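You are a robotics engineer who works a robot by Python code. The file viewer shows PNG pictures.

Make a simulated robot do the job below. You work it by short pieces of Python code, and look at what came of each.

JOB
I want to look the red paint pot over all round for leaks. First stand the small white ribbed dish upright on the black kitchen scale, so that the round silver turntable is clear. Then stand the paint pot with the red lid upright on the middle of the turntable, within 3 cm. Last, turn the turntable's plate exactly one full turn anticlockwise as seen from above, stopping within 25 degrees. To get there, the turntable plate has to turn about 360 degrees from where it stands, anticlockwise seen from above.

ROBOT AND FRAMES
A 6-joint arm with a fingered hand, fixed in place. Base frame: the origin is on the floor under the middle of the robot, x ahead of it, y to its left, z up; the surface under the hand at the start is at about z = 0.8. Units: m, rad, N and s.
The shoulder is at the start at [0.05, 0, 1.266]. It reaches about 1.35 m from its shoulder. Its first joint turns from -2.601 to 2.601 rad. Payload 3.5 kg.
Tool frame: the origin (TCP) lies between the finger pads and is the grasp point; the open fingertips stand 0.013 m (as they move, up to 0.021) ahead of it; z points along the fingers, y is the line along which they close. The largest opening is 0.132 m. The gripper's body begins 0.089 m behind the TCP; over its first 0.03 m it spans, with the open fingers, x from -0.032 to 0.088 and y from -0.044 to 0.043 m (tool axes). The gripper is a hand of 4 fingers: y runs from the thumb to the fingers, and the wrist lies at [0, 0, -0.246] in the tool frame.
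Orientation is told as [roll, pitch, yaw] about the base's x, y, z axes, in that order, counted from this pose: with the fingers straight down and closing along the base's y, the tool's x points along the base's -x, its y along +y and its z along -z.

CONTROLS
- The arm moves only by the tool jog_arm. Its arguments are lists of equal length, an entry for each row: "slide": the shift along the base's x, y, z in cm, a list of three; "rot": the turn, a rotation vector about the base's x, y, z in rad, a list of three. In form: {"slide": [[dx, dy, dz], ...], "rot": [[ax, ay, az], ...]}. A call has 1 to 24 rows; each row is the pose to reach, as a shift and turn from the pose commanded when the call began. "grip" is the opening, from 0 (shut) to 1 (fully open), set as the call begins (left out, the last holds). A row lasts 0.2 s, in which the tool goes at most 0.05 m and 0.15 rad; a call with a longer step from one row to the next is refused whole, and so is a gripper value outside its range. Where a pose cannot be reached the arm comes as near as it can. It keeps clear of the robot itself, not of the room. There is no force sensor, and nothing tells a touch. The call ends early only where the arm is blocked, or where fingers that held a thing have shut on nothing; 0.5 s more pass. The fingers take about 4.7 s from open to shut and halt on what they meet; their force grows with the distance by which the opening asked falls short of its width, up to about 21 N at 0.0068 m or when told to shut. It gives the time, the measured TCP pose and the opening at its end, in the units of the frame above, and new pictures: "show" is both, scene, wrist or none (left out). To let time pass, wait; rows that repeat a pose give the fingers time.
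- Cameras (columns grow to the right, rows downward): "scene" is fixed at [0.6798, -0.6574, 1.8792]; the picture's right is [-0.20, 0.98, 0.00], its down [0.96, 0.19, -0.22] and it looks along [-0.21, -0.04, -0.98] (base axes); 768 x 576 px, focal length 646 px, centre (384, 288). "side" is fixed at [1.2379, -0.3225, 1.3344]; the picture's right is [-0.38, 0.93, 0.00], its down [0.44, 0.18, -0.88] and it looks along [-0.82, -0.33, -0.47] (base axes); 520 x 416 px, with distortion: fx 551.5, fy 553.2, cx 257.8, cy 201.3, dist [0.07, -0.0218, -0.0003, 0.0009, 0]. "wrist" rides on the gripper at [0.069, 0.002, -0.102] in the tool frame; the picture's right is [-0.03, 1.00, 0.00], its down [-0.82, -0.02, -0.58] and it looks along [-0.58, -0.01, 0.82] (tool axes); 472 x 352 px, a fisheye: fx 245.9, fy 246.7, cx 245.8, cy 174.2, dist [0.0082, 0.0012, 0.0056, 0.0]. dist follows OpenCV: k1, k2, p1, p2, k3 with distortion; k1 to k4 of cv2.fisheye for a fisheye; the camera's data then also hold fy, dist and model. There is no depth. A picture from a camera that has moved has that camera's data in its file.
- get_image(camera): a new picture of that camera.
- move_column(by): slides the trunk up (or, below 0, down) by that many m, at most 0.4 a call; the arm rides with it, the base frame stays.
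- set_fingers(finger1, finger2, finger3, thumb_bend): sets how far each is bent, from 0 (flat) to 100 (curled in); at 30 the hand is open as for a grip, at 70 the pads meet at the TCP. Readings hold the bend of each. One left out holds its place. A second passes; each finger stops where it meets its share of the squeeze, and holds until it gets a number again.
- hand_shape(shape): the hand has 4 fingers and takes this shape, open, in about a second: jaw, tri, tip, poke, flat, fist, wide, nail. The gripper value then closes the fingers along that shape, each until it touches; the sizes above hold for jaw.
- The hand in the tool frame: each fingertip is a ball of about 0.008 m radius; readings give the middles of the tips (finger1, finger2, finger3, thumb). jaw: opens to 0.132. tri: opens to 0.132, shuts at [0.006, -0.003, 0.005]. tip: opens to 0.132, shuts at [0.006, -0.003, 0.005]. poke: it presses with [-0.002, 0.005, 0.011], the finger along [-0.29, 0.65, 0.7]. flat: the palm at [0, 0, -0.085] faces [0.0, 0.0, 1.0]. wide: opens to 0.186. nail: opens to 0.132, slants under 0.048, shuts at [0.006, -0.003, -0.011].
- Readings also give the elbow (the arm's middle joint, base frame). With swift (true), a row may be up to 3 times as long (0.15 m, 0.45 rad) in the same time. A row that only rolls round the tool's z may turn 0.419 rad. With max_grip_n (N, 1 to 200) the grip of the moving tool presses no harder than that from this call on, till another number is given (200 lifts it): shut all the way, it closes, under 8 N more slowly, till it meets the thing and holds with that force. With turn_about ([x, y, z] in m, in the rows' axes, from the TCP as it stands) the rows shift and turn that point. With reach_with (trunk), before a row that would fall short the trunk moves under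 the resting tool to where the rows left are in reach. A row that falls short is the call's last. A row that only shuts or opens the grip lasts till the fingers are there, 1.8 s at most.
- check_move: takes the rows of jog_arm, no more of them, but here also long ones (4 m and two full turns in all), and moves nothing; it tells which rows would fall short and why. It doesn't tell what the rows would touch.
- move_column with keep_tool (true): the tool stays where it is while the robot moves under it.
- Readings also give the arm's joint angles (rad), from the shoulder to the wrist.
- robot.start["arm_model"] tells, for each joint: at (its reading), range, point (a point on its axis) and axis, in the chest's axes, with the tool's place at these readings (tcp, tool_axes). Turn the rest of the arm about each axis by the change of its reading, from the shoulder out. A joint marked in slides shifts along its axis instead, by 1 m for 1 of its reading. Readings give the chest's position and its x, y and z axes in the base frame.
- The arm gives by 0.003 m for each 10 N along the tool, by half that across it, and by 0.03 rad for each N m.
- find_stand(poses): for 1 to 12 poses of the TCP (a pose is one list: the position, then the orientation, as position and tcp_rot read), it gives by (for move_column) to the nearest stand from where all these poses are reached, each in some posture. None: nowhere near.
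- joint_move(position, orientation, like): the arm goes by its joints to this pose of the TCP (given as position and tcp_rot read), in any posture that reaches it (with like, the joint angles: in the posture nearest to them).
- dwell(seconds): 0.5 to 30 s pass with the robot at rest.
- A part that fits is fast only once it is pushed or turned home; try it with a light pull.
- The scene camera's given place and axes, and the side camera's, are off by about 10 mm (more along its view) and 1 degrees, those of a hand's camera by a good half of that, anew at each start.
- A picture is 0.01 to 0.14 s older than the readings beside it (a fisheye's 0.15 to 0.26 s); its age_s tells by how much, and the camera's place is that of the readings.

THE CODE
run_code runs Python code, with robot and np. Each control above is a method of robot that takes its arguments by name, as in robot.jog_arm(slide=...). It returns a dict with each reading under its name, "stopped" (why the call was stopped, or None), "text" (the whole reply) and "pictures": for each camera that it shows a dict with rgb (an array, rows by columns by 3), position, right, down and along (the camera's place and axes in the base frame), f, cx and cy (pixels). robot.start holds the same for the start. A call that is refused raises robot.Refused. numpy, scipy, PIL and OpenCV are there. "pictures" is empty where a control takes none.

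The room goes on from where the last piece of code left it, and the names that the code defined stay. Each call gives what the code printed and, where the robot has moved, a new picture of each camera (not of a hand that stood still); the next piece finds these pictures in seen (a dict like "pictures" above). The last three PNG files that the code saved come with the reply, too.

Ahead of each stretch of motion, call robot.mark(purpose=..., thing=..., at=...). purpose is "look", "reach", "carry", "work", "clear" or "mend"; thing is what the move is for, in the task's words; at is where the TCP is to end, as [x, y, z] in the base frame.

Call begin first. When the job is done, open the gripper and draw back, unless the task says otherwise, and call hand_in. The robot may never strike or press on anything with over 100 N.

Request:
begin()

```text
The code runs in /workdir/runs/start0.
clock: 0.0
position: [0.6962, -0.6727, 1.0201]
tcp_rot: [0.0, -0.002, 0.001]
finger_gap: 0.1321
shape: jaw
bend: [30.0, 30.0, 30.0, 30.0]
fingertips: [[0.0179, 0.0737, 0.0047], [-0.0188, 0.074, 0.0054], [-0.0178, -0.0742, 0.0052], [0.0185, -0.0741, 0.0055]]
joint angles: [0.805, 0.0, 0.192, 0.262, 0.0, -1.571, -2.375]
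elbow: [0.6268, -0.6003, 1.2658]
trunk travel left (down, up): [-0.931, 0.039]
chest position: [-0.0, 0.0005, 1.266]
chest axes: [[1.0, 0.0002, 0.0], [-0.0002, 1.0, 0.0], [0.0, 0.0, 1.0]]
at 0 s; pictures: scene, wrist, side
```

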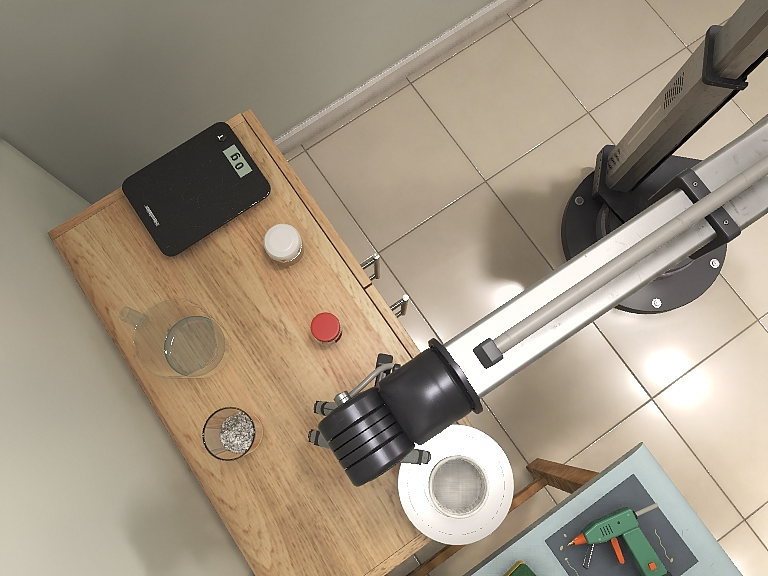

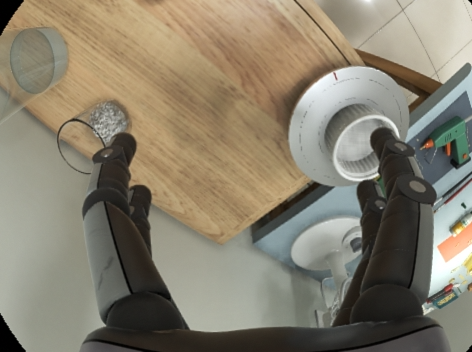

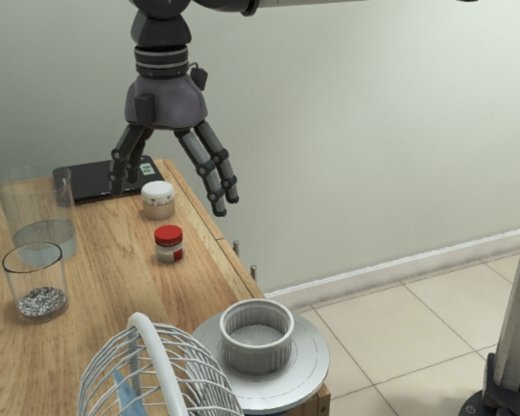

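```python
import cv2, json
from PIL import Image
st=robot.start
print(st.keys())
print(json.dumps(st['arm_model'],default=str))
for k,p in st['pictures'].items():
    print(k,{a:b for a,b in p.items() if a!='rgb'})
def crop(p,x0,y0,x1,y1,s,name):
    im=Image.fromarray(p['rgb'] if isinstance(p,dict) else p).crop((x0,y0,x1,y1)).resize((int((x1-x0)*s),int((y1-y0)*s)),Image.BICUBIC); im.save(name)
P0=st['pictures']
crop(P0['scene'],380,400,540,560,6,'a.png')
crop(P0['side'],170,270,350,416,6,'b.png')
crop(P0['wrist'],270,50,430,200,6,'c.png')
```

```text
dict_keys(['stopped', 'text', 'clock', 'position', 'tcp_rot', 'finger_gap', 'shape', 'bend', 'fingertips', 'joint angles', 'elbow', 'trunk travel left (down, up)', 'chest position', 'chest axes', 'pictures', 'arm_model'])
{"at": [0.80512, 0.0, 0.19146, 0.26232, 0.0, -1.5708, -2.37609], "range": [[-2.56563, 2.56563], [0.0, 0.0], [0.0, 0.31416], [0.0, 0.31416], [-2.86234, 2.86234], [-2.00713, 2.00713], [-3.00197, 3.00197]], "point": [[0.05, 0.0, -0.11], [0.05, 0.0, 0.0], [0.4323, -0.3976, 0.0], [0.6279, -0.6011, 0.0], [0.6279, -0.6011, 0.0], [0.6972, -0.6732, 0.0], [0.6972, -0.6732, -0.065]], "axis": [[0.0, 0.0, -1.0], [0.0, 0.0, 0.0], [0.693, -0.7209, 0.0], [0.693, -0.7209, 0.0], [0.693, -0.7209, 0.0], [-0.7209, -0.693, 0.0], [-0.0001, 0.0, -1.0]], "slides": [false, false, true, true, false, false, false], "tcp": [0.6972, -0.6732, -0.2464], "tool_axes": [[-1.0, -0.0002, 0.0001], [-0.0002, 1.0, 0.0], [-0.0001, 0.0, -1.0]]}
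scene {'position': array([ 0.6798, -0.6574,  1.8792]), 'right': array([-0.1951,  0.9808,  0.    ]), 'down': array([ 0.957 ,  0.1903, -0.2191]), 'along': array([-0.2149, -0.0427, -0.9757]), 'f': 646.0, 'cx': 384.0, 'cy': 288.0, 'age_s': 0.104}
wrist {'position': array([ 0.628 , -0.6711,  1.1219]), 'right': array([ 0.0254,  0.9997, -0.    ]), 'down': array([ 0.8157, -0.0207,  0.5781]), 'along': array([ 0.5779, -0.0147, -0.816 ]), 'f': 245.9, 'cx': 245.8, 'cy': 174.2, 'fy': 246.7, 'dist': array([0.0082, 0.0012, 0.0056, 0.    ]), 'model': 'fisheye', 'age_s': 0.188}
side {'position': array([ 1.2379, -0.3225,  1.3344]), 'right': array([-0.3771,  0.9262,  0.    ]), 'down': array([ 0.4367,  0.1778, -0.8818]), 'along': array([-0.8167, -0.3325, -0.4716]), 'f': 551.5, 'cx': 257.8, 'cy': 201.3, 'fy': 553.2, 'dist': array([ 0.07  , -0.0218, -0.0003,  0.0009,  0.    ]), 'model': 'radial', 'age_s': 0.11}
at 0 s; pictures: a.png, b.png, c.png
```

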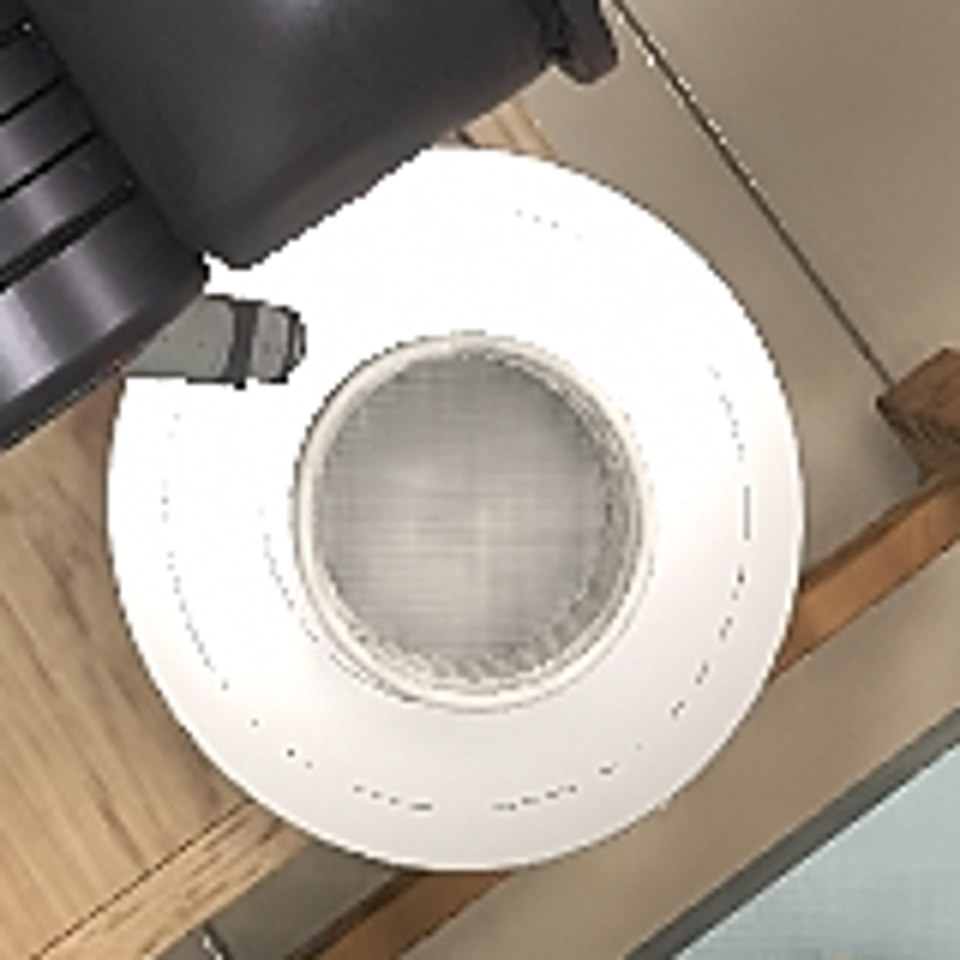

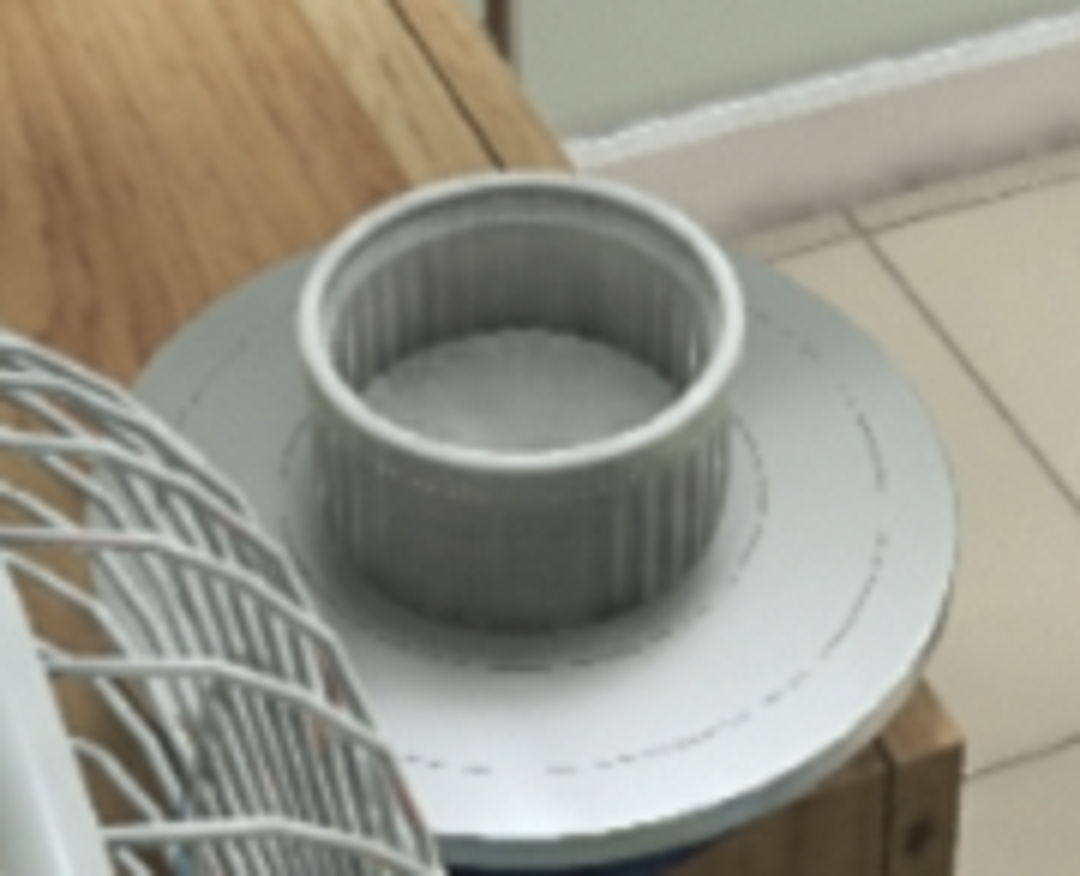

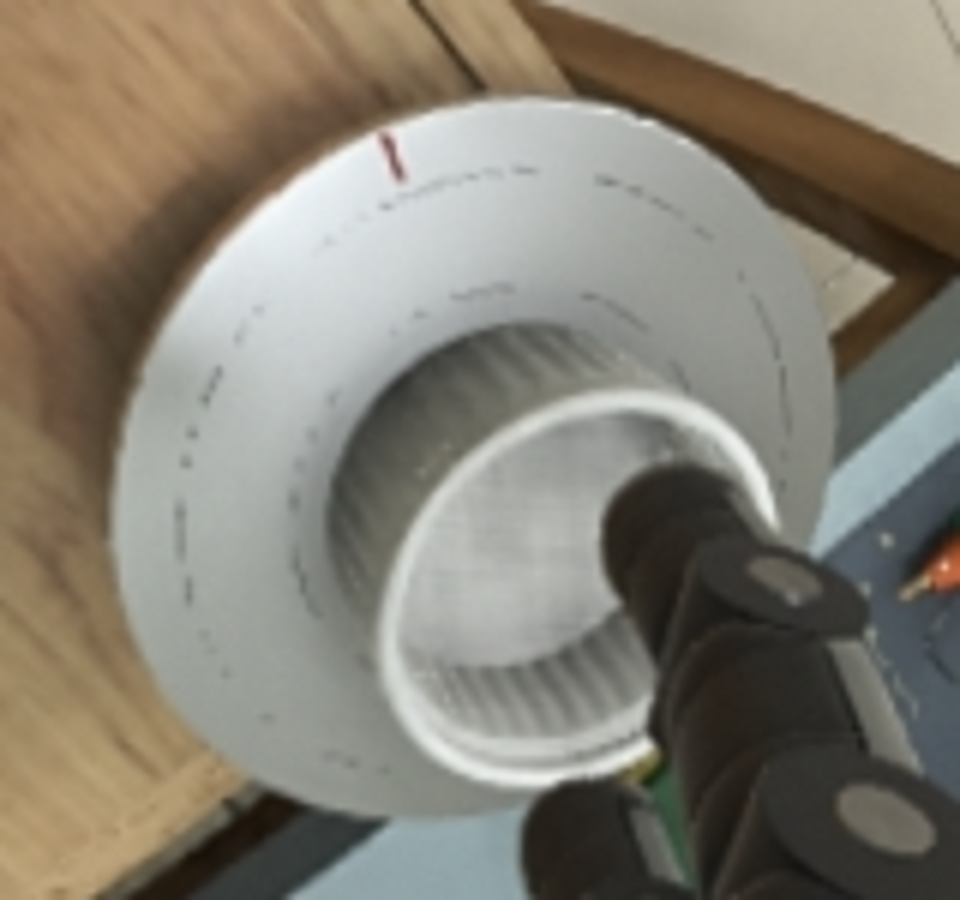

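```python
crop(P0['scene'],250,210,370,360,7,'a.png')
crop(P0['side'],30,140,230,290,6,'b.png')
crop(P0['scene'],100,100,300,270,6,'c.png')
def ray(p,u,v):
    f=p['f'];fy=p.get('fy',f)
    K=np.array([[f,0,p['cx']],[0,fy,p['cy']],[0,0,1]])
    pt=np.array([[[u,v]]],float)
    if p.get('model')=='fisheye': x,y=cv2.fisheye.undistortPoints(pt,K,np.array(p['dist'],float))[0,0]
    elif 'dist' in p: x,y=cv2.undistortPoints(pt,K,np.array(p['dist'],float))[0,0]
    else: x,y=(u-p['cx'])/f,(v-p['cy'])/f
    d=x*p['right']+y*p['down']+p['along']
    return np.array(p['position']),d/np.linalg.norm(d)
def onz(p,u,v,z):
    o,d=ray(p,u,v); return o+d*(z-o[2])/d[2]
def proj(p,X):
    X=np.atleast_2d(np.array(X,float))-p['position']
    c=np.stack([X@p['right'],X@p['down'],X@p['along']],1)
    f=p['f'];fy=p.get('fy',f)
    K=np.array([[f,0,p['cx']],[0,fy,p['cy']],[0,0,1]])
    if p.get('model')=='fisheye':
        r=np.hypot(c[:,0],c[:,1]);th=np.arctan2(r,c[:,2]);k=p['dist']
        td=th*(1+k[0]*th**2+k[1]*th**4+k[2]*th**6+k[3]*th**8)
        return np.stack([p['cx']+f*td*c[:,0]/r,p['cy']+fy*td*c[:,1]/r],1)
    return cv2.projectPoints(c,np.zeros(3),np.zeros(3),K,np.array(p.get('dist',np.zeros(5)),float))[0][:,0]
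def tri(obs):
    A=np.zeros((3,3));b=np.zeros(3);rs=[ray(*o) for o in obs]
    for o,d in rs:
        M=np.eye(3)-np.outer(d,d);A+=M;b+=M@o
    X=np.linalg.solve(A,b)
    return X,[round(float(np.linalg.norm(np.cross(X-o,d))),4) for o,d in rs]
np.set_printoptions(precision=4,suppress=True)
S,D,W=P0['scene'],P0['side'],P0['wrist']
print('dish rim',tri([(S,380+475/6-.5,400+522/6-.5),(D,170+522/6-.5,270+315/6-.5),(W,270+580/6-.5,50+588/6-.5)]))
print('plate',tri([(S,380+456/6-.5,400+509/6-.5),(D,170+522/6-.5,270+495/6-.5),(W,270+490/6-.5,50+475/6-.5)]))
print('pot lid',tri([(S,325.5,326.5),(D,168.5,232)]))
print('white lid',tri([(S,283,242),(D,157,188)]))
```

```text
dish rim (array([ 0.746 , -0.531 ,  0.8856]), [0.0127, 0.0076, 0.0131])
plate (array([ 0.746 , -0.5308,  0.836 ]), [0.0121, 0.0068, 0.0127])
pot lid (array([ 0.5297, -0.7828,  0.8296]), [0.0025, 0.0025])
white lid (array([ 0.4044, -0.882 ,  0.8385]), [0.0031, 0.0031])
at 0 s; pictures: a.png, b.png, c.png
```

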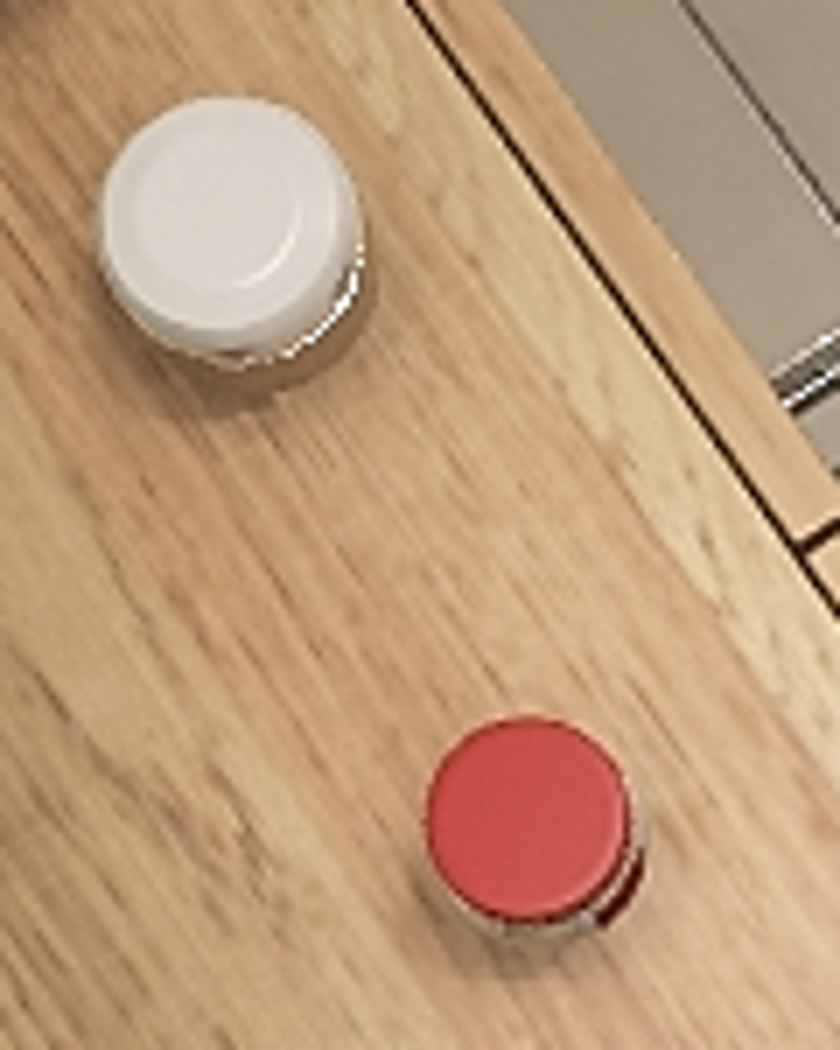

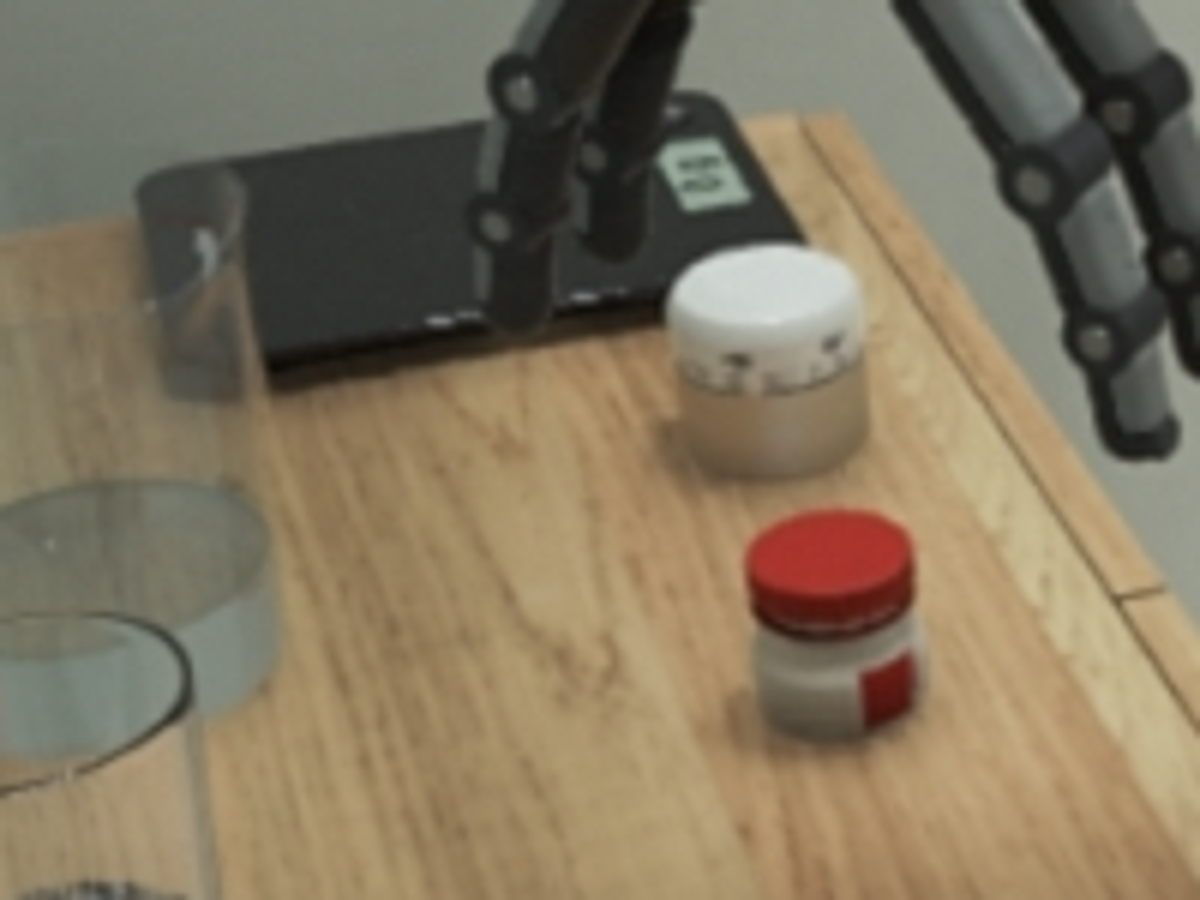

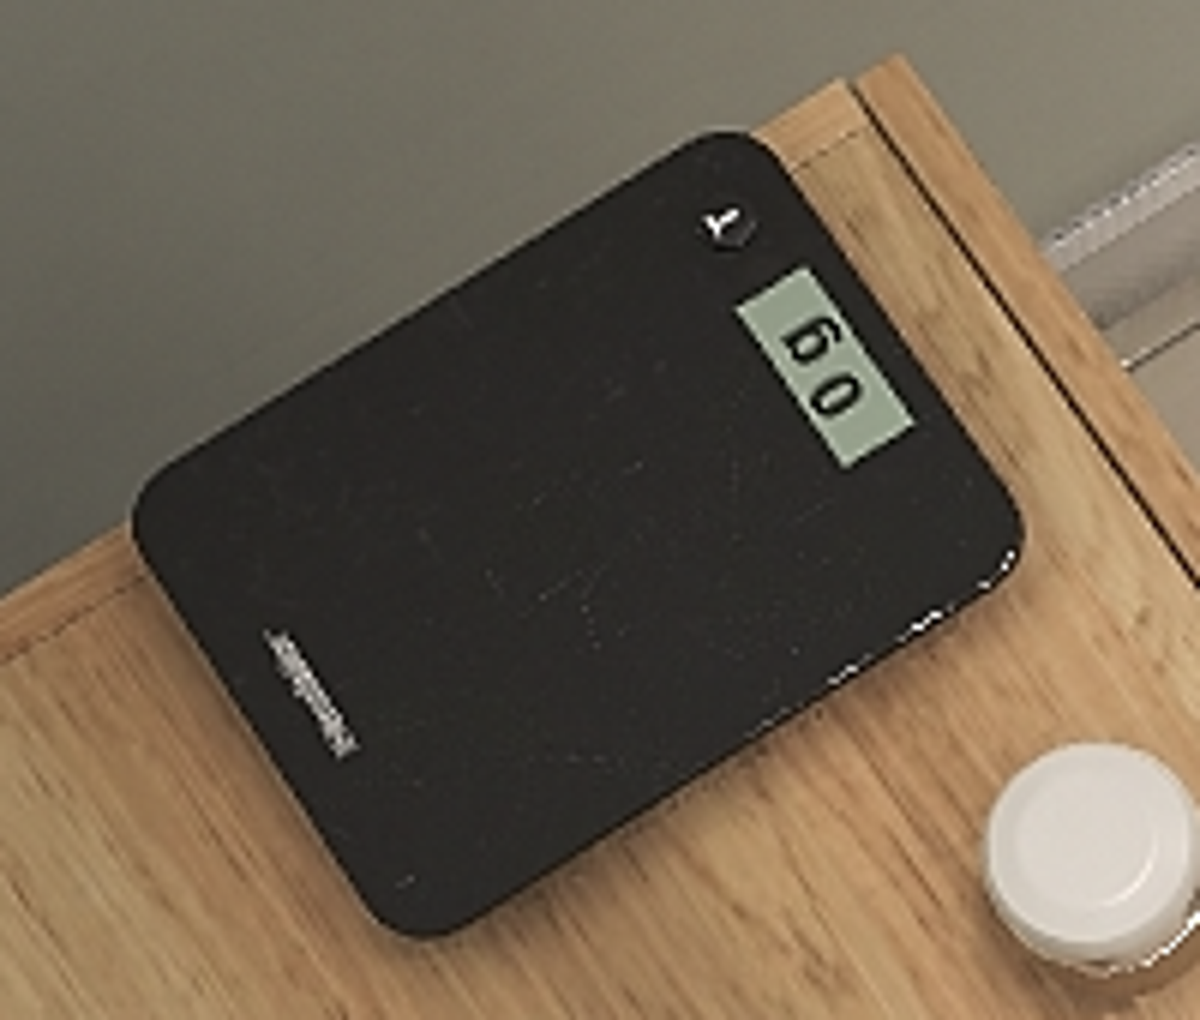

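```python
from scipy.spatial.transform import Rotation as Rot
from PIL import ImageDraw
R0=np.diag([-1.,1,-1])
def toolR(r): return Rot.from_euler('xyz',r['tcp_rot']).as_matrix()@R0
def tips(r): return np.array(r['position'])+np.array(r['fingertips'])@toolR(r).T
def view(p,box,s,name,pts=None,curves=None):
    x0,y0,x1,y1=box
    im=Image.fromarray(p['rgb']).crop(box).resize((int((x1-x0)*s),int((y1-y0)*s)),Image.BICUBIC)
    d=ImageDraw.Draw(im)
    if pts is not None:
        for u,v in proj(p,pts):
            a,b=(u+.5-x0)*s,(v+.5-y0)*s
            d.line([a-6,b,a+6,b],fill=(0,255,0));d.line([a,b-6,a,b+6],fill=(0,255,0))
    for c in curves or []:
        q=(proj(p,c)+.5-[x0,y0])*s
        for a,b in q: d.ellipse([a-1,b-1,a+1,b+1],fill=(0,200,255))
    im.save(name)
T0=tips(st)
view(D,(90,110,260,230),7,'a.png',T0)
view(S,(295,340,445,490),7,'b.png',T0)
view(W,(0,0,472,352),3,'c.png',T0)
```

```text
at 0 s; pictures: a.png, b.png, c.png
```

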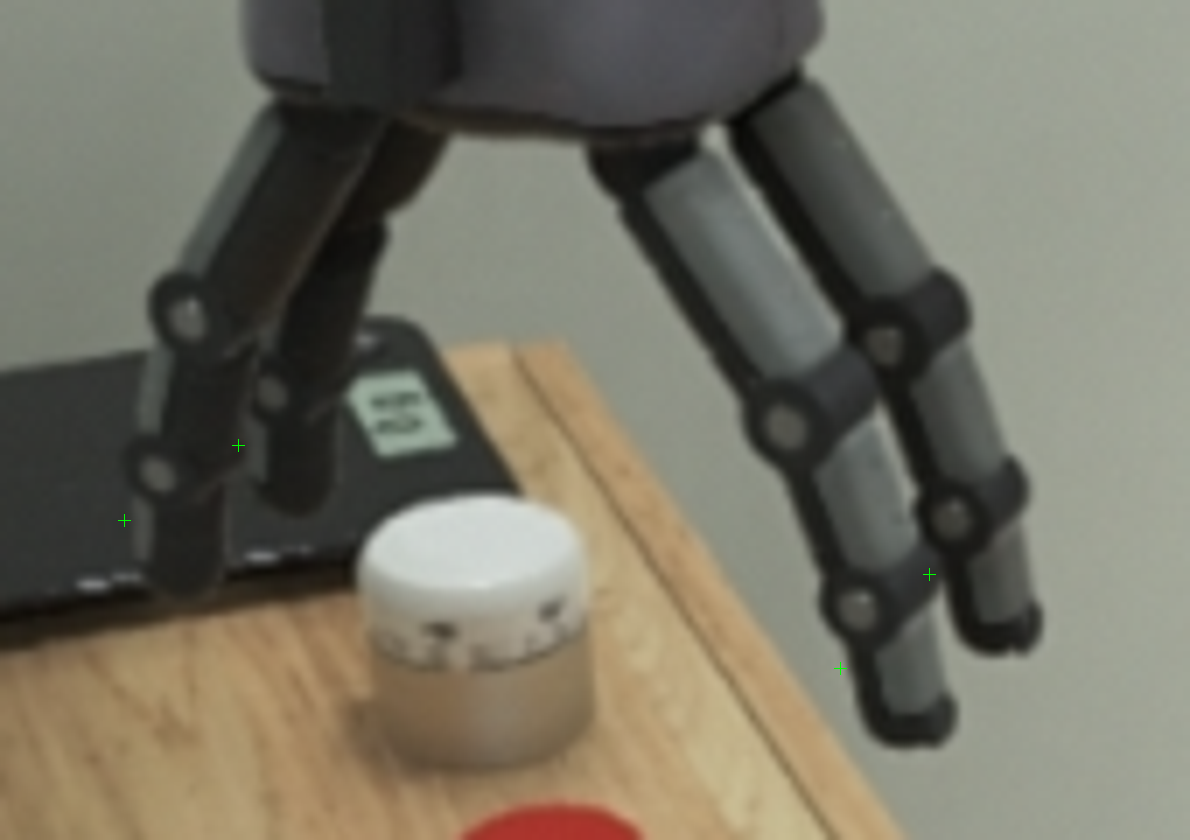

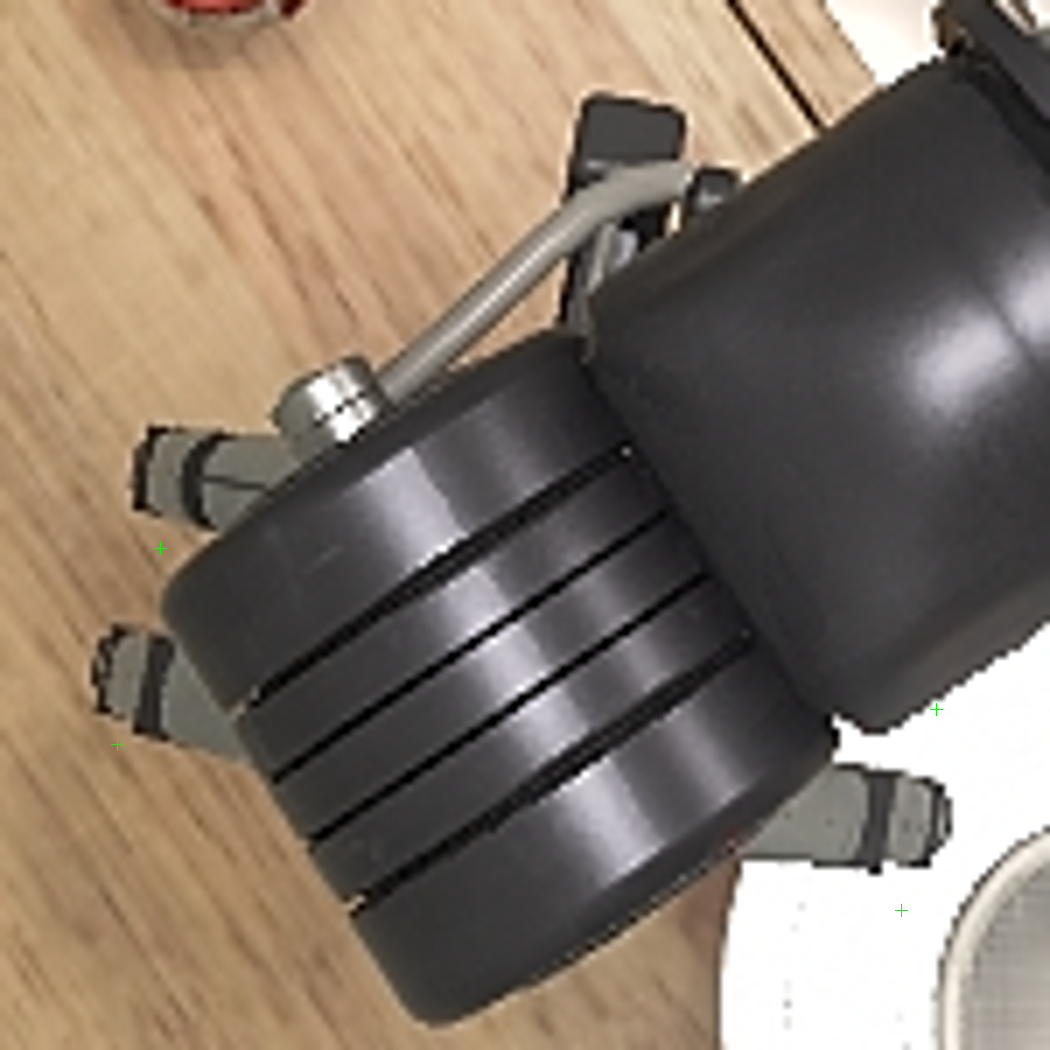

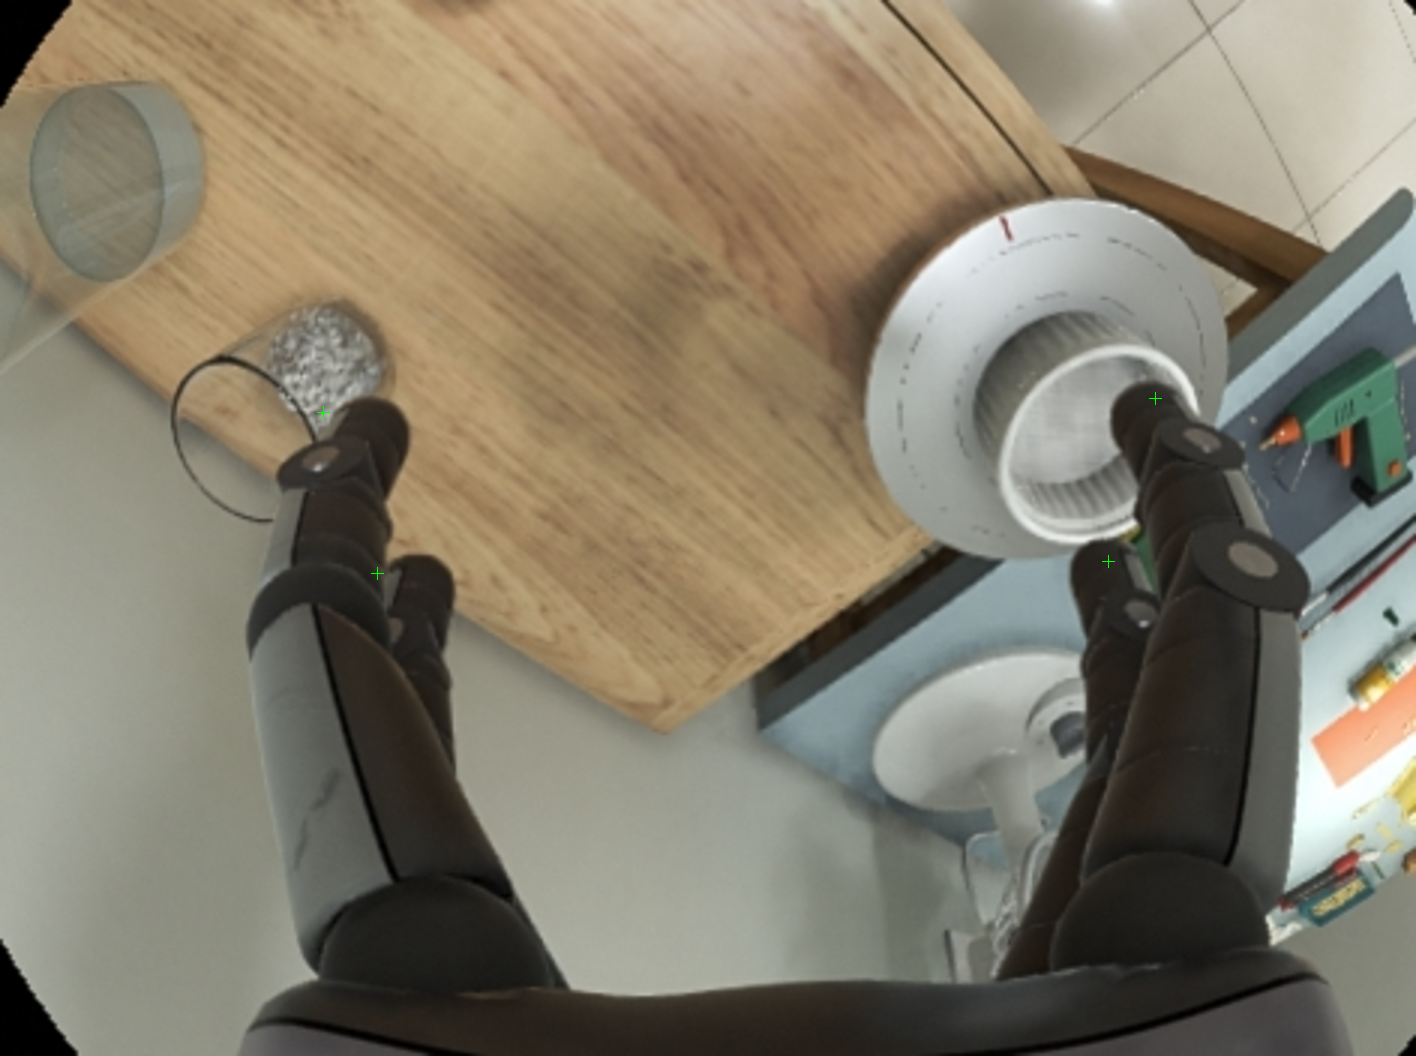

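```python
def rect(p,z,xr,yr,res=0.001):
    xs=np.arange(xr[0],xr[1],res);ys=np.arange(yr[0],yr[1],res)
    X,Y=np.meshgrid(xs,ys,indexing='ij')
    uv=proj(p,np.stack([X.ravel(),Y.ravel(),np.full(X.size,z)],1)).astype(np.float32).reshape(X.shape+(2,))
    return cv2.remap(np.ascontiguousarray(p['rgb']),uv[...,0],uv[...,1],cv2.INTER_CUBIC)
ims=[rect(p,0.79,(0.45,1.05),(-1.0,-0.4)) for p in (S,D,W)]
Image.fromarray(np.hstack(ims)).save('a.png')
ims=[rect(p,0.0,(-0.9,0.9),(-1.2,0.6),0.003) for p in (S,D,W)]
Image.fromarray(np.hstack(ims)).save('b.png')
crop(S,384,0,768,576,2.5,'c.png')
```

```text
at 0 s; pictures: a.png, b.png, c.png
```

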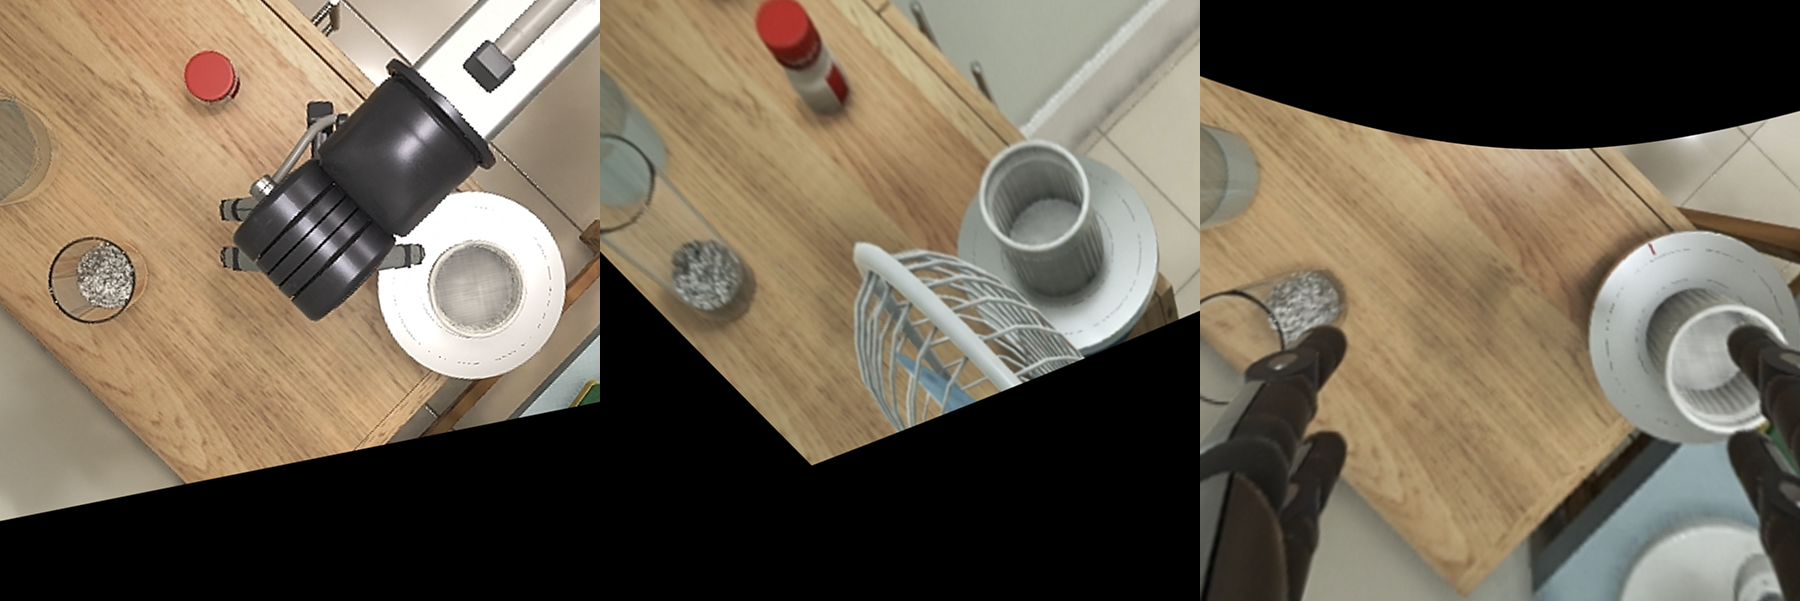

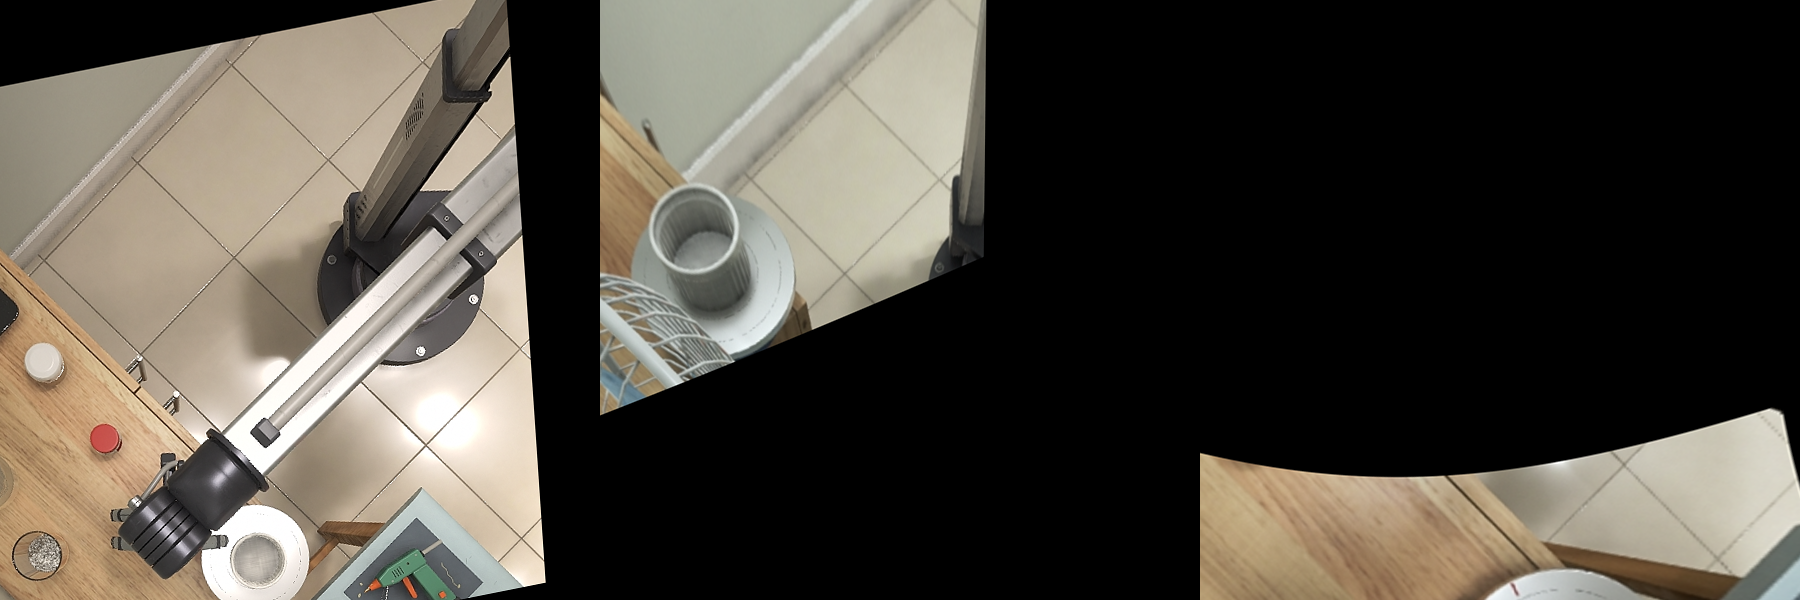

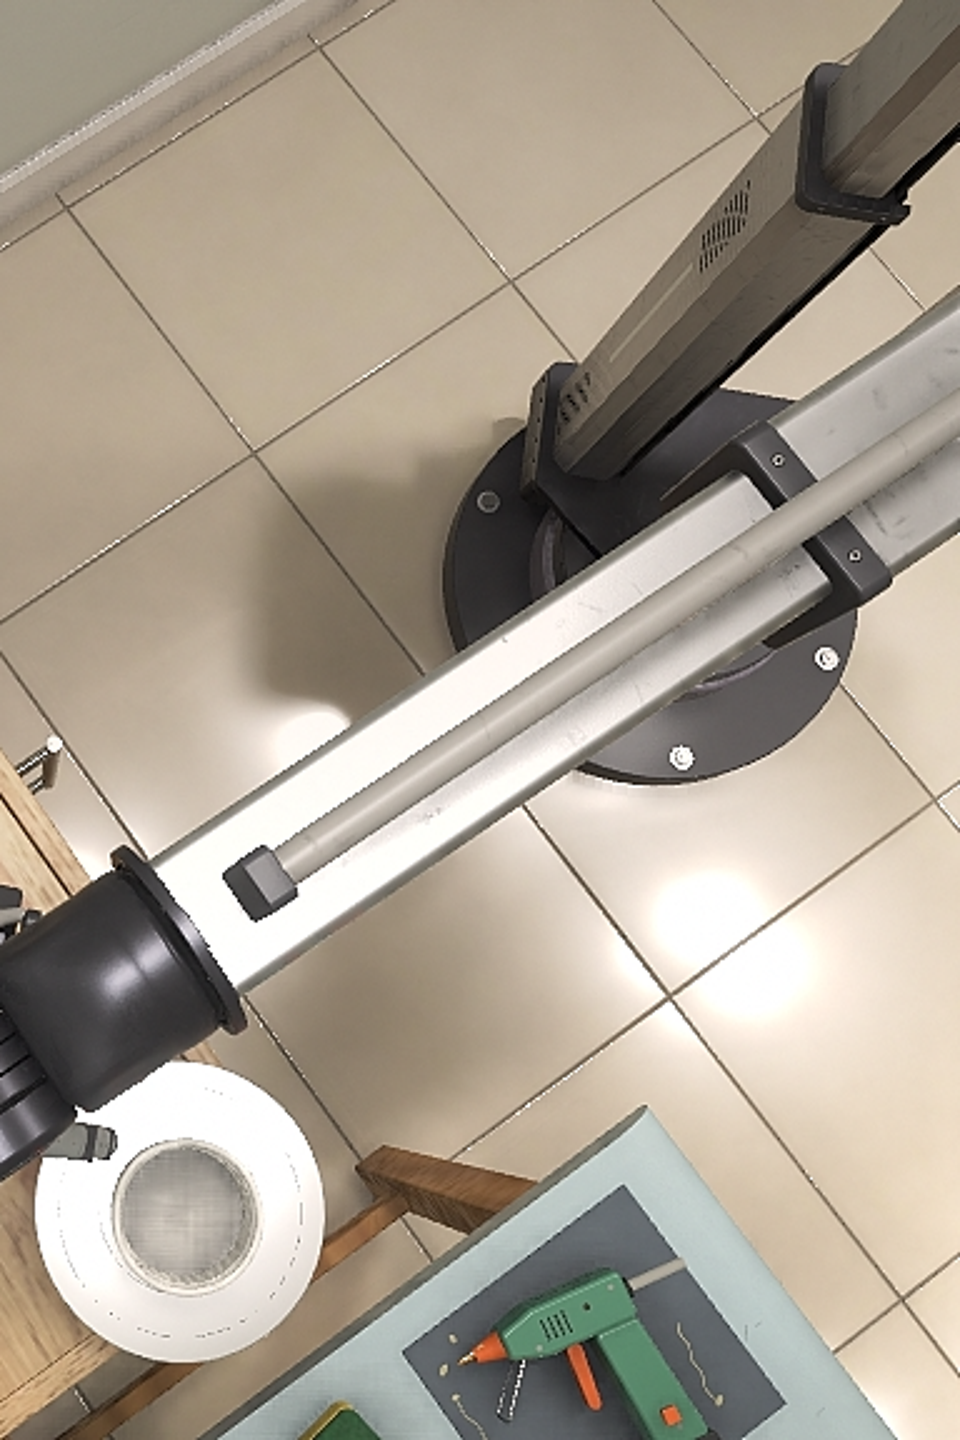

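```python
from scipy.optimize import least_squares
def cp(x0,y0,s,pts): return [(x0+a/s-.5,y0+b/s-.5) for a,b in pts]
# images: name -> (cam kind, picture, reading)
IM={'S0':('scene',S,st),'D0':('side',D,st),'W0':('wrist',W,st)}
def corr(kind,p,r,c):
    q=dict(p);dt=c[:3];dr=c[3:]
    if kind=='wrist':
        Rt=toolR(r);dt=Rt@dt;dr=Rt@dr
    M=Rot.from_rotvec(dr).as_matrix()
    q['position']=p['position']+dt
    for k in('right','down','along'): q[k]=M@p[k]
    return q
KN=[] # known pts: im, X, uv, sigma
for X,uv in zip(T0,cp(90,110,7,[(998,616),(908,708),(183,562),(295,480)])): KN.append(('D0',X,uv,1.0))
for X,uv in zip(T0[1:],cp(295,340,7,[(912,822),(132,675),(173,472)])): KN.append(('S0',X,uv,1.2))
for X,uv in zip(T0,cp(0,0,3,[(1152,420),(1107,573),(420,588),(368,437)])): KN.append(('W0',X,uv,4))
FP={} # free pts: name-> (zspec, [(im,uv)])
def sr(c,r): return tuple(proj(D,[-0.9+r*.003,-1.2+c*.003,0])[0])
s25=lambda a,b:cp(384,0,2.5,[(a,b)])[0]
w3=lambda a,b:cp(0,0,3,[(a,b)])[0]
FP['A']=(0.,[('S0',s25(254,453)),('D0',sr(247,273))])
FP['B']=(0.,[('S0',s25(511,281)),('D0',sr(340,179))])
FP['C']=(0.,[('S0',s25(66,207)),('D0',sr(150,177))])
FP['E']=(0.,[('S0',s25(320,46)),('D0',sr(246,84))])
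FP['F']=(0.,[('S0',s25(668,998)),('W0',w3(1209,33))])
FP['G']=(0.,[('S0',s25(901,1298)),('W0',w3(1309,220))])
FP['gun']=(None,[('S0',s25(459,1362)),('W0',w3(1259,448))])
FP['gunb']=(None,[('S0',s25(671,1414)),('W0',w3(1396,468))])
FP['mat']=(None,[('S0',s25(625,1185)),('W0',w3(1400,271))])
FP['corner']=('zt',[('S0',cp(100,100,6,[(899,53)])[0]),('D0',cp(90,110,7,[(563,341)])[0])])
FP['gap']=('zt',[('S0',cp(250,210,7,[(800,550)])[0]),('D0',cp(30,140,6,[(1118,598)])[0])])
for i,(a,b) in enumerate(zip(cp(100,100,6,[(805,266),(736,308),(846,469),(915,425)]),cp(90,110,7,[(416,371),(346,377),(380,457),(457,446)]))):
    FP['disp%d'%i]=('zs',[('S0',a),('D0',b)])
CI={}
CI['plate']=([0.745,-0.53,0.836,0.09],[('S0',cp(380,400,6,[(470,149),(600,180),(720,272),(785,395),(803,520),(775,655),(700,770),(590,848),(455,871),(320,840),(200,750),(130,635),(108,510),(120,410)])),
 ('D0',cp(170,270,6,[(790,280),(880,365),(940,460),(955,540),(920,650),(830,740),(690,808),(560,834),(460,835),(140,378),(210,310),(290,258),(88,510)])),
 ('W0',cp(270,50,6,[(520,96),(640,117),(740,180),(805,270),(833,380),(825,500),(420,818),(300,790),(200,730),(135,640),(112,530),(130,410),(190,285),(280,185),(400,118)]))])
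CI['dish']=([0.745,-0.53,0.885,0.043],[('S0',cp(380,400,6,[(475,341),(600,397),(647,520),(600,648),(475,703),(352,645),(305,520),(352,395)])),
 ('D0',cp(170,270,6,[(520,180),(660,213),(735,315),(670,420),(520,460),(375,418),(308,320),(378,218)])),
 ('W0',cp(270,50,6,[(630,398),(720,437),(768,510),(520,777),(430,748),(387,660),(420,535),(510,435),(630,752)]))])
CI['lid']=([0.53,-0.78,0.83,0.023],[('S0',cp(250,210,7,[(527,715),(602,745),(631,818),(600,892),(527,921),(453,892),(423,820),(453,745)])),
 ('D0',cp(30,140,6,[(835,509),(895,523),(914,552),(885,586),(830,598),(770,588),(747,557),(775,523)]))])
def solve(verbose=True):
    x0=[np.zeros(18),[0.79,0.81]];idx={};n=20
    for k,(zs,ob) in FP.items():
        X,_=tri([(IM[i][1],)+tuple(uv) for i,uv in ob])
        if zs is not None: X=onz(IM[ob[0][0]][1],*ob[0][1],{'zt':.79,'zs':.81}.get(zs,0.))[:2]
        idx[k]=slice(n,n+len(X));n+=len(X);x0.append(X)
    for k,(c,ob) in CI.items(): idx[k]=slice(n,n+4);n+=4;x0.append(c)
    x0=np.concatenate(x0)
    def cams(x): return {'scene':x[0:6],'side':x[6:12],'wrist':x[12:18]}
    def res(x):
        C=cams(x);I={k:corr(kd,p,r,C[kd]) for k,(kd,p,r) in IM.items()}
        out=[x[0:3]/.008,x[3:6]/.012,x[6:9]/.008,x[9:12]/.012,x[12:15]/.004,x[15:18]/.007]
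        B={k:([],[],[]) for k in IM}
        for i,X,uv,s in KN: B[i][0].append(X);B[i][1].append(uv);B[i][2].append(s)
        for k,(zs,ob) in FP.items():
            X=x[idx[k]]
            if zs is not None: X=np.r_[X,{'zt':x[18],'zs':x[19]}.get(zs,0.)]
            for i,uv in ob: B[i][0].append(X);B[i][1].append(uv);B[i][2].append(.7)
        for i,(X,uv,s) in B.items():
            if X: out.append(((proj(I[i],X)-np.array(uv))/np.array(s)[:,None]).ravel())
        for k,(c,ob) in CI.items():
            cx,cy,cz,r=x[idx[k]]
            for i,uvs in ob:
                Q=np.array([onz(I[i],u,v,cz) for u,v in uvs])
                sg=np.linalg.norm(Q[0]-I[i]['position'])/I[i]['f']*.8
                out.append((np.hypot(Q[:,0]-cx,Q[:,1]-cy)-r)/max(sg,.0007))
        return np.concatenate(out)
    s=least_squares(res,x0,loss='soft_l1',x_scale=.01)
    x=s.x;sd=np.sqrt(np.diag(np.linalg.pinv(s.jac.T@s.jac)))
    if verbose:
        print('cost',s.cost,len(s.fun),'max',np.abs(s.fun).max());print(cams(x));print('zt,zs',x[18:20],sd[18:20])
        for k in CI: print(k,x[idx[k]],sd[idx[k]])
    return cams(x),{k:x[v] for k,v in idx.items()},x[18],x[19]
CC,OB,zt,zs=solve()
```

```text
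cost 20.789240741572485 183 max 2.2440575410755614
{'scene': array([ 0.0012, -0.0005,  0.0002,  0.0012, -0.0163, -0.0167]), 'side': array([-0.0054, -0.0129,  0.0016, -0.0024,  0.0007,  0.0028]), 'wrist': array([ 0.0068, -0.0051, -0.0055, -0.0046,  0.0062, -0.0023])}
zt,zs [0.8    0.8209] [0.0021 0.0023]
plate [ 0.752  -0.5357  0.8489  0.0888] [0.0014 0.0013 0.0013 0.0005]
dish [ 0.7522 -0.5355  0.8953  0.0422] [0.0013 0.0012 0.0011 0.0003]
lid [ 0.5504 -0.7803  0.8521  0.0239] [0.0018 0.0015 0.0013 0.0004]
at 0 s; pictures: none, as the robot has not moved
```

```python
def cam(kind,p,r=None): return corr(kind,p,r,CC[kind])
Sc,Dc,Wc=cam('scene',S),cam('side',D),cam('wrist',W,st)
def circ(x,y,z,r,n=48):
    a=np.linspace(0,2*np.pi,n,endpoint=False);return np.stack([x+r*np.cos(a),y+r*np.sin(a),np.full(n,z)],1)
pl,di,li=OB['plate'],OB['dish'],OB['lid']
cv=[circ(*pl),circ(pl[0],pl[1],pl[2]-.012,pl[3]),circ(*di),circ(di[0],di[1],pl[2],.04),circ(*li),circ(li[0],li[1],.8,.025)]
view(Dc,(140,210,350,416),5,'a.png',curves=cv)
sc=[onz(Sc,u,v,zs) for u,v in cp(100,100,6,[(742,100),(105,495),(405,965),(1050,552),(728,225),(825,368),(310,692)])]
print(np.array(sc),np.mean(sc[:4],0))
print('glass',tri([(Sc,229,433),(Dc,33,257)]))
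print('jug water',tri([(Sc,191,344),(Dc,43,234)]))
print('jug handle',tri([(Sc,128,313),(Dc,62,172)]))
print('timer',tri([(Sc,282,241),(Dc,157,187)]))
print('wall',onz(Sc,410,79,0),onz(Sc,508,15,0))
print('table corners',onz(Sc,249.5,108.5,.8),onz(Sc,48,233,.8),onz(Wc,221,244,.8),onz(Dc,330,393,.8))
crop(W,250,180,400,340,7,'b.png')
crop(D,0,140,330,416,3.5,'c.png')
print('mark',onz(Wc,*cp(270,50,6,[(392,157)])[0],pl[2]))
```

```text
[[ 0.2101 -1.0351  0.8209]
 [ 0.3631 -1.1881  0.8209]
 [ 0.4837 -1.0684  0.8209]
 [ 0.3315 -0.9156  0.8209]
 [ 0.2494 -1.0301  0.8209]
 [ 0.2879 -0.9921  0.8209]
 [ 0.4104 -1.1149  0.8209]] [ 0.3471 -1.0518  0.8209]
glass (array([ 0.739 , -0.8851,  0.8923]), [0.0009, 0.0009])
jug water (array([ 0.6154, -0.9896,  0.8365]), [0.0001, 0.0001])
jug handle (array([ 0.5701, -1.0226,  0.9357]), [0.0431, 0.0431])
timer (array([ 0.4262, -0.8763,  0.8606]), [0.0006, 0.0006])
wall [-0.3858 -0.771   0.    ] [-0.6672 -0.4959  0.    ]
table corners [ 0.1776 -0.999   0.8   ] [ 0.4691 -1.2923  0.8   ] [ 1.0269 -0.7363  0.8   ] [ 0.7366 -0.443   0.8   ]
mark [ 0.6784 -0.5721  0.8489]
at 0 s; pictures: a.png, b.png, c.png
```

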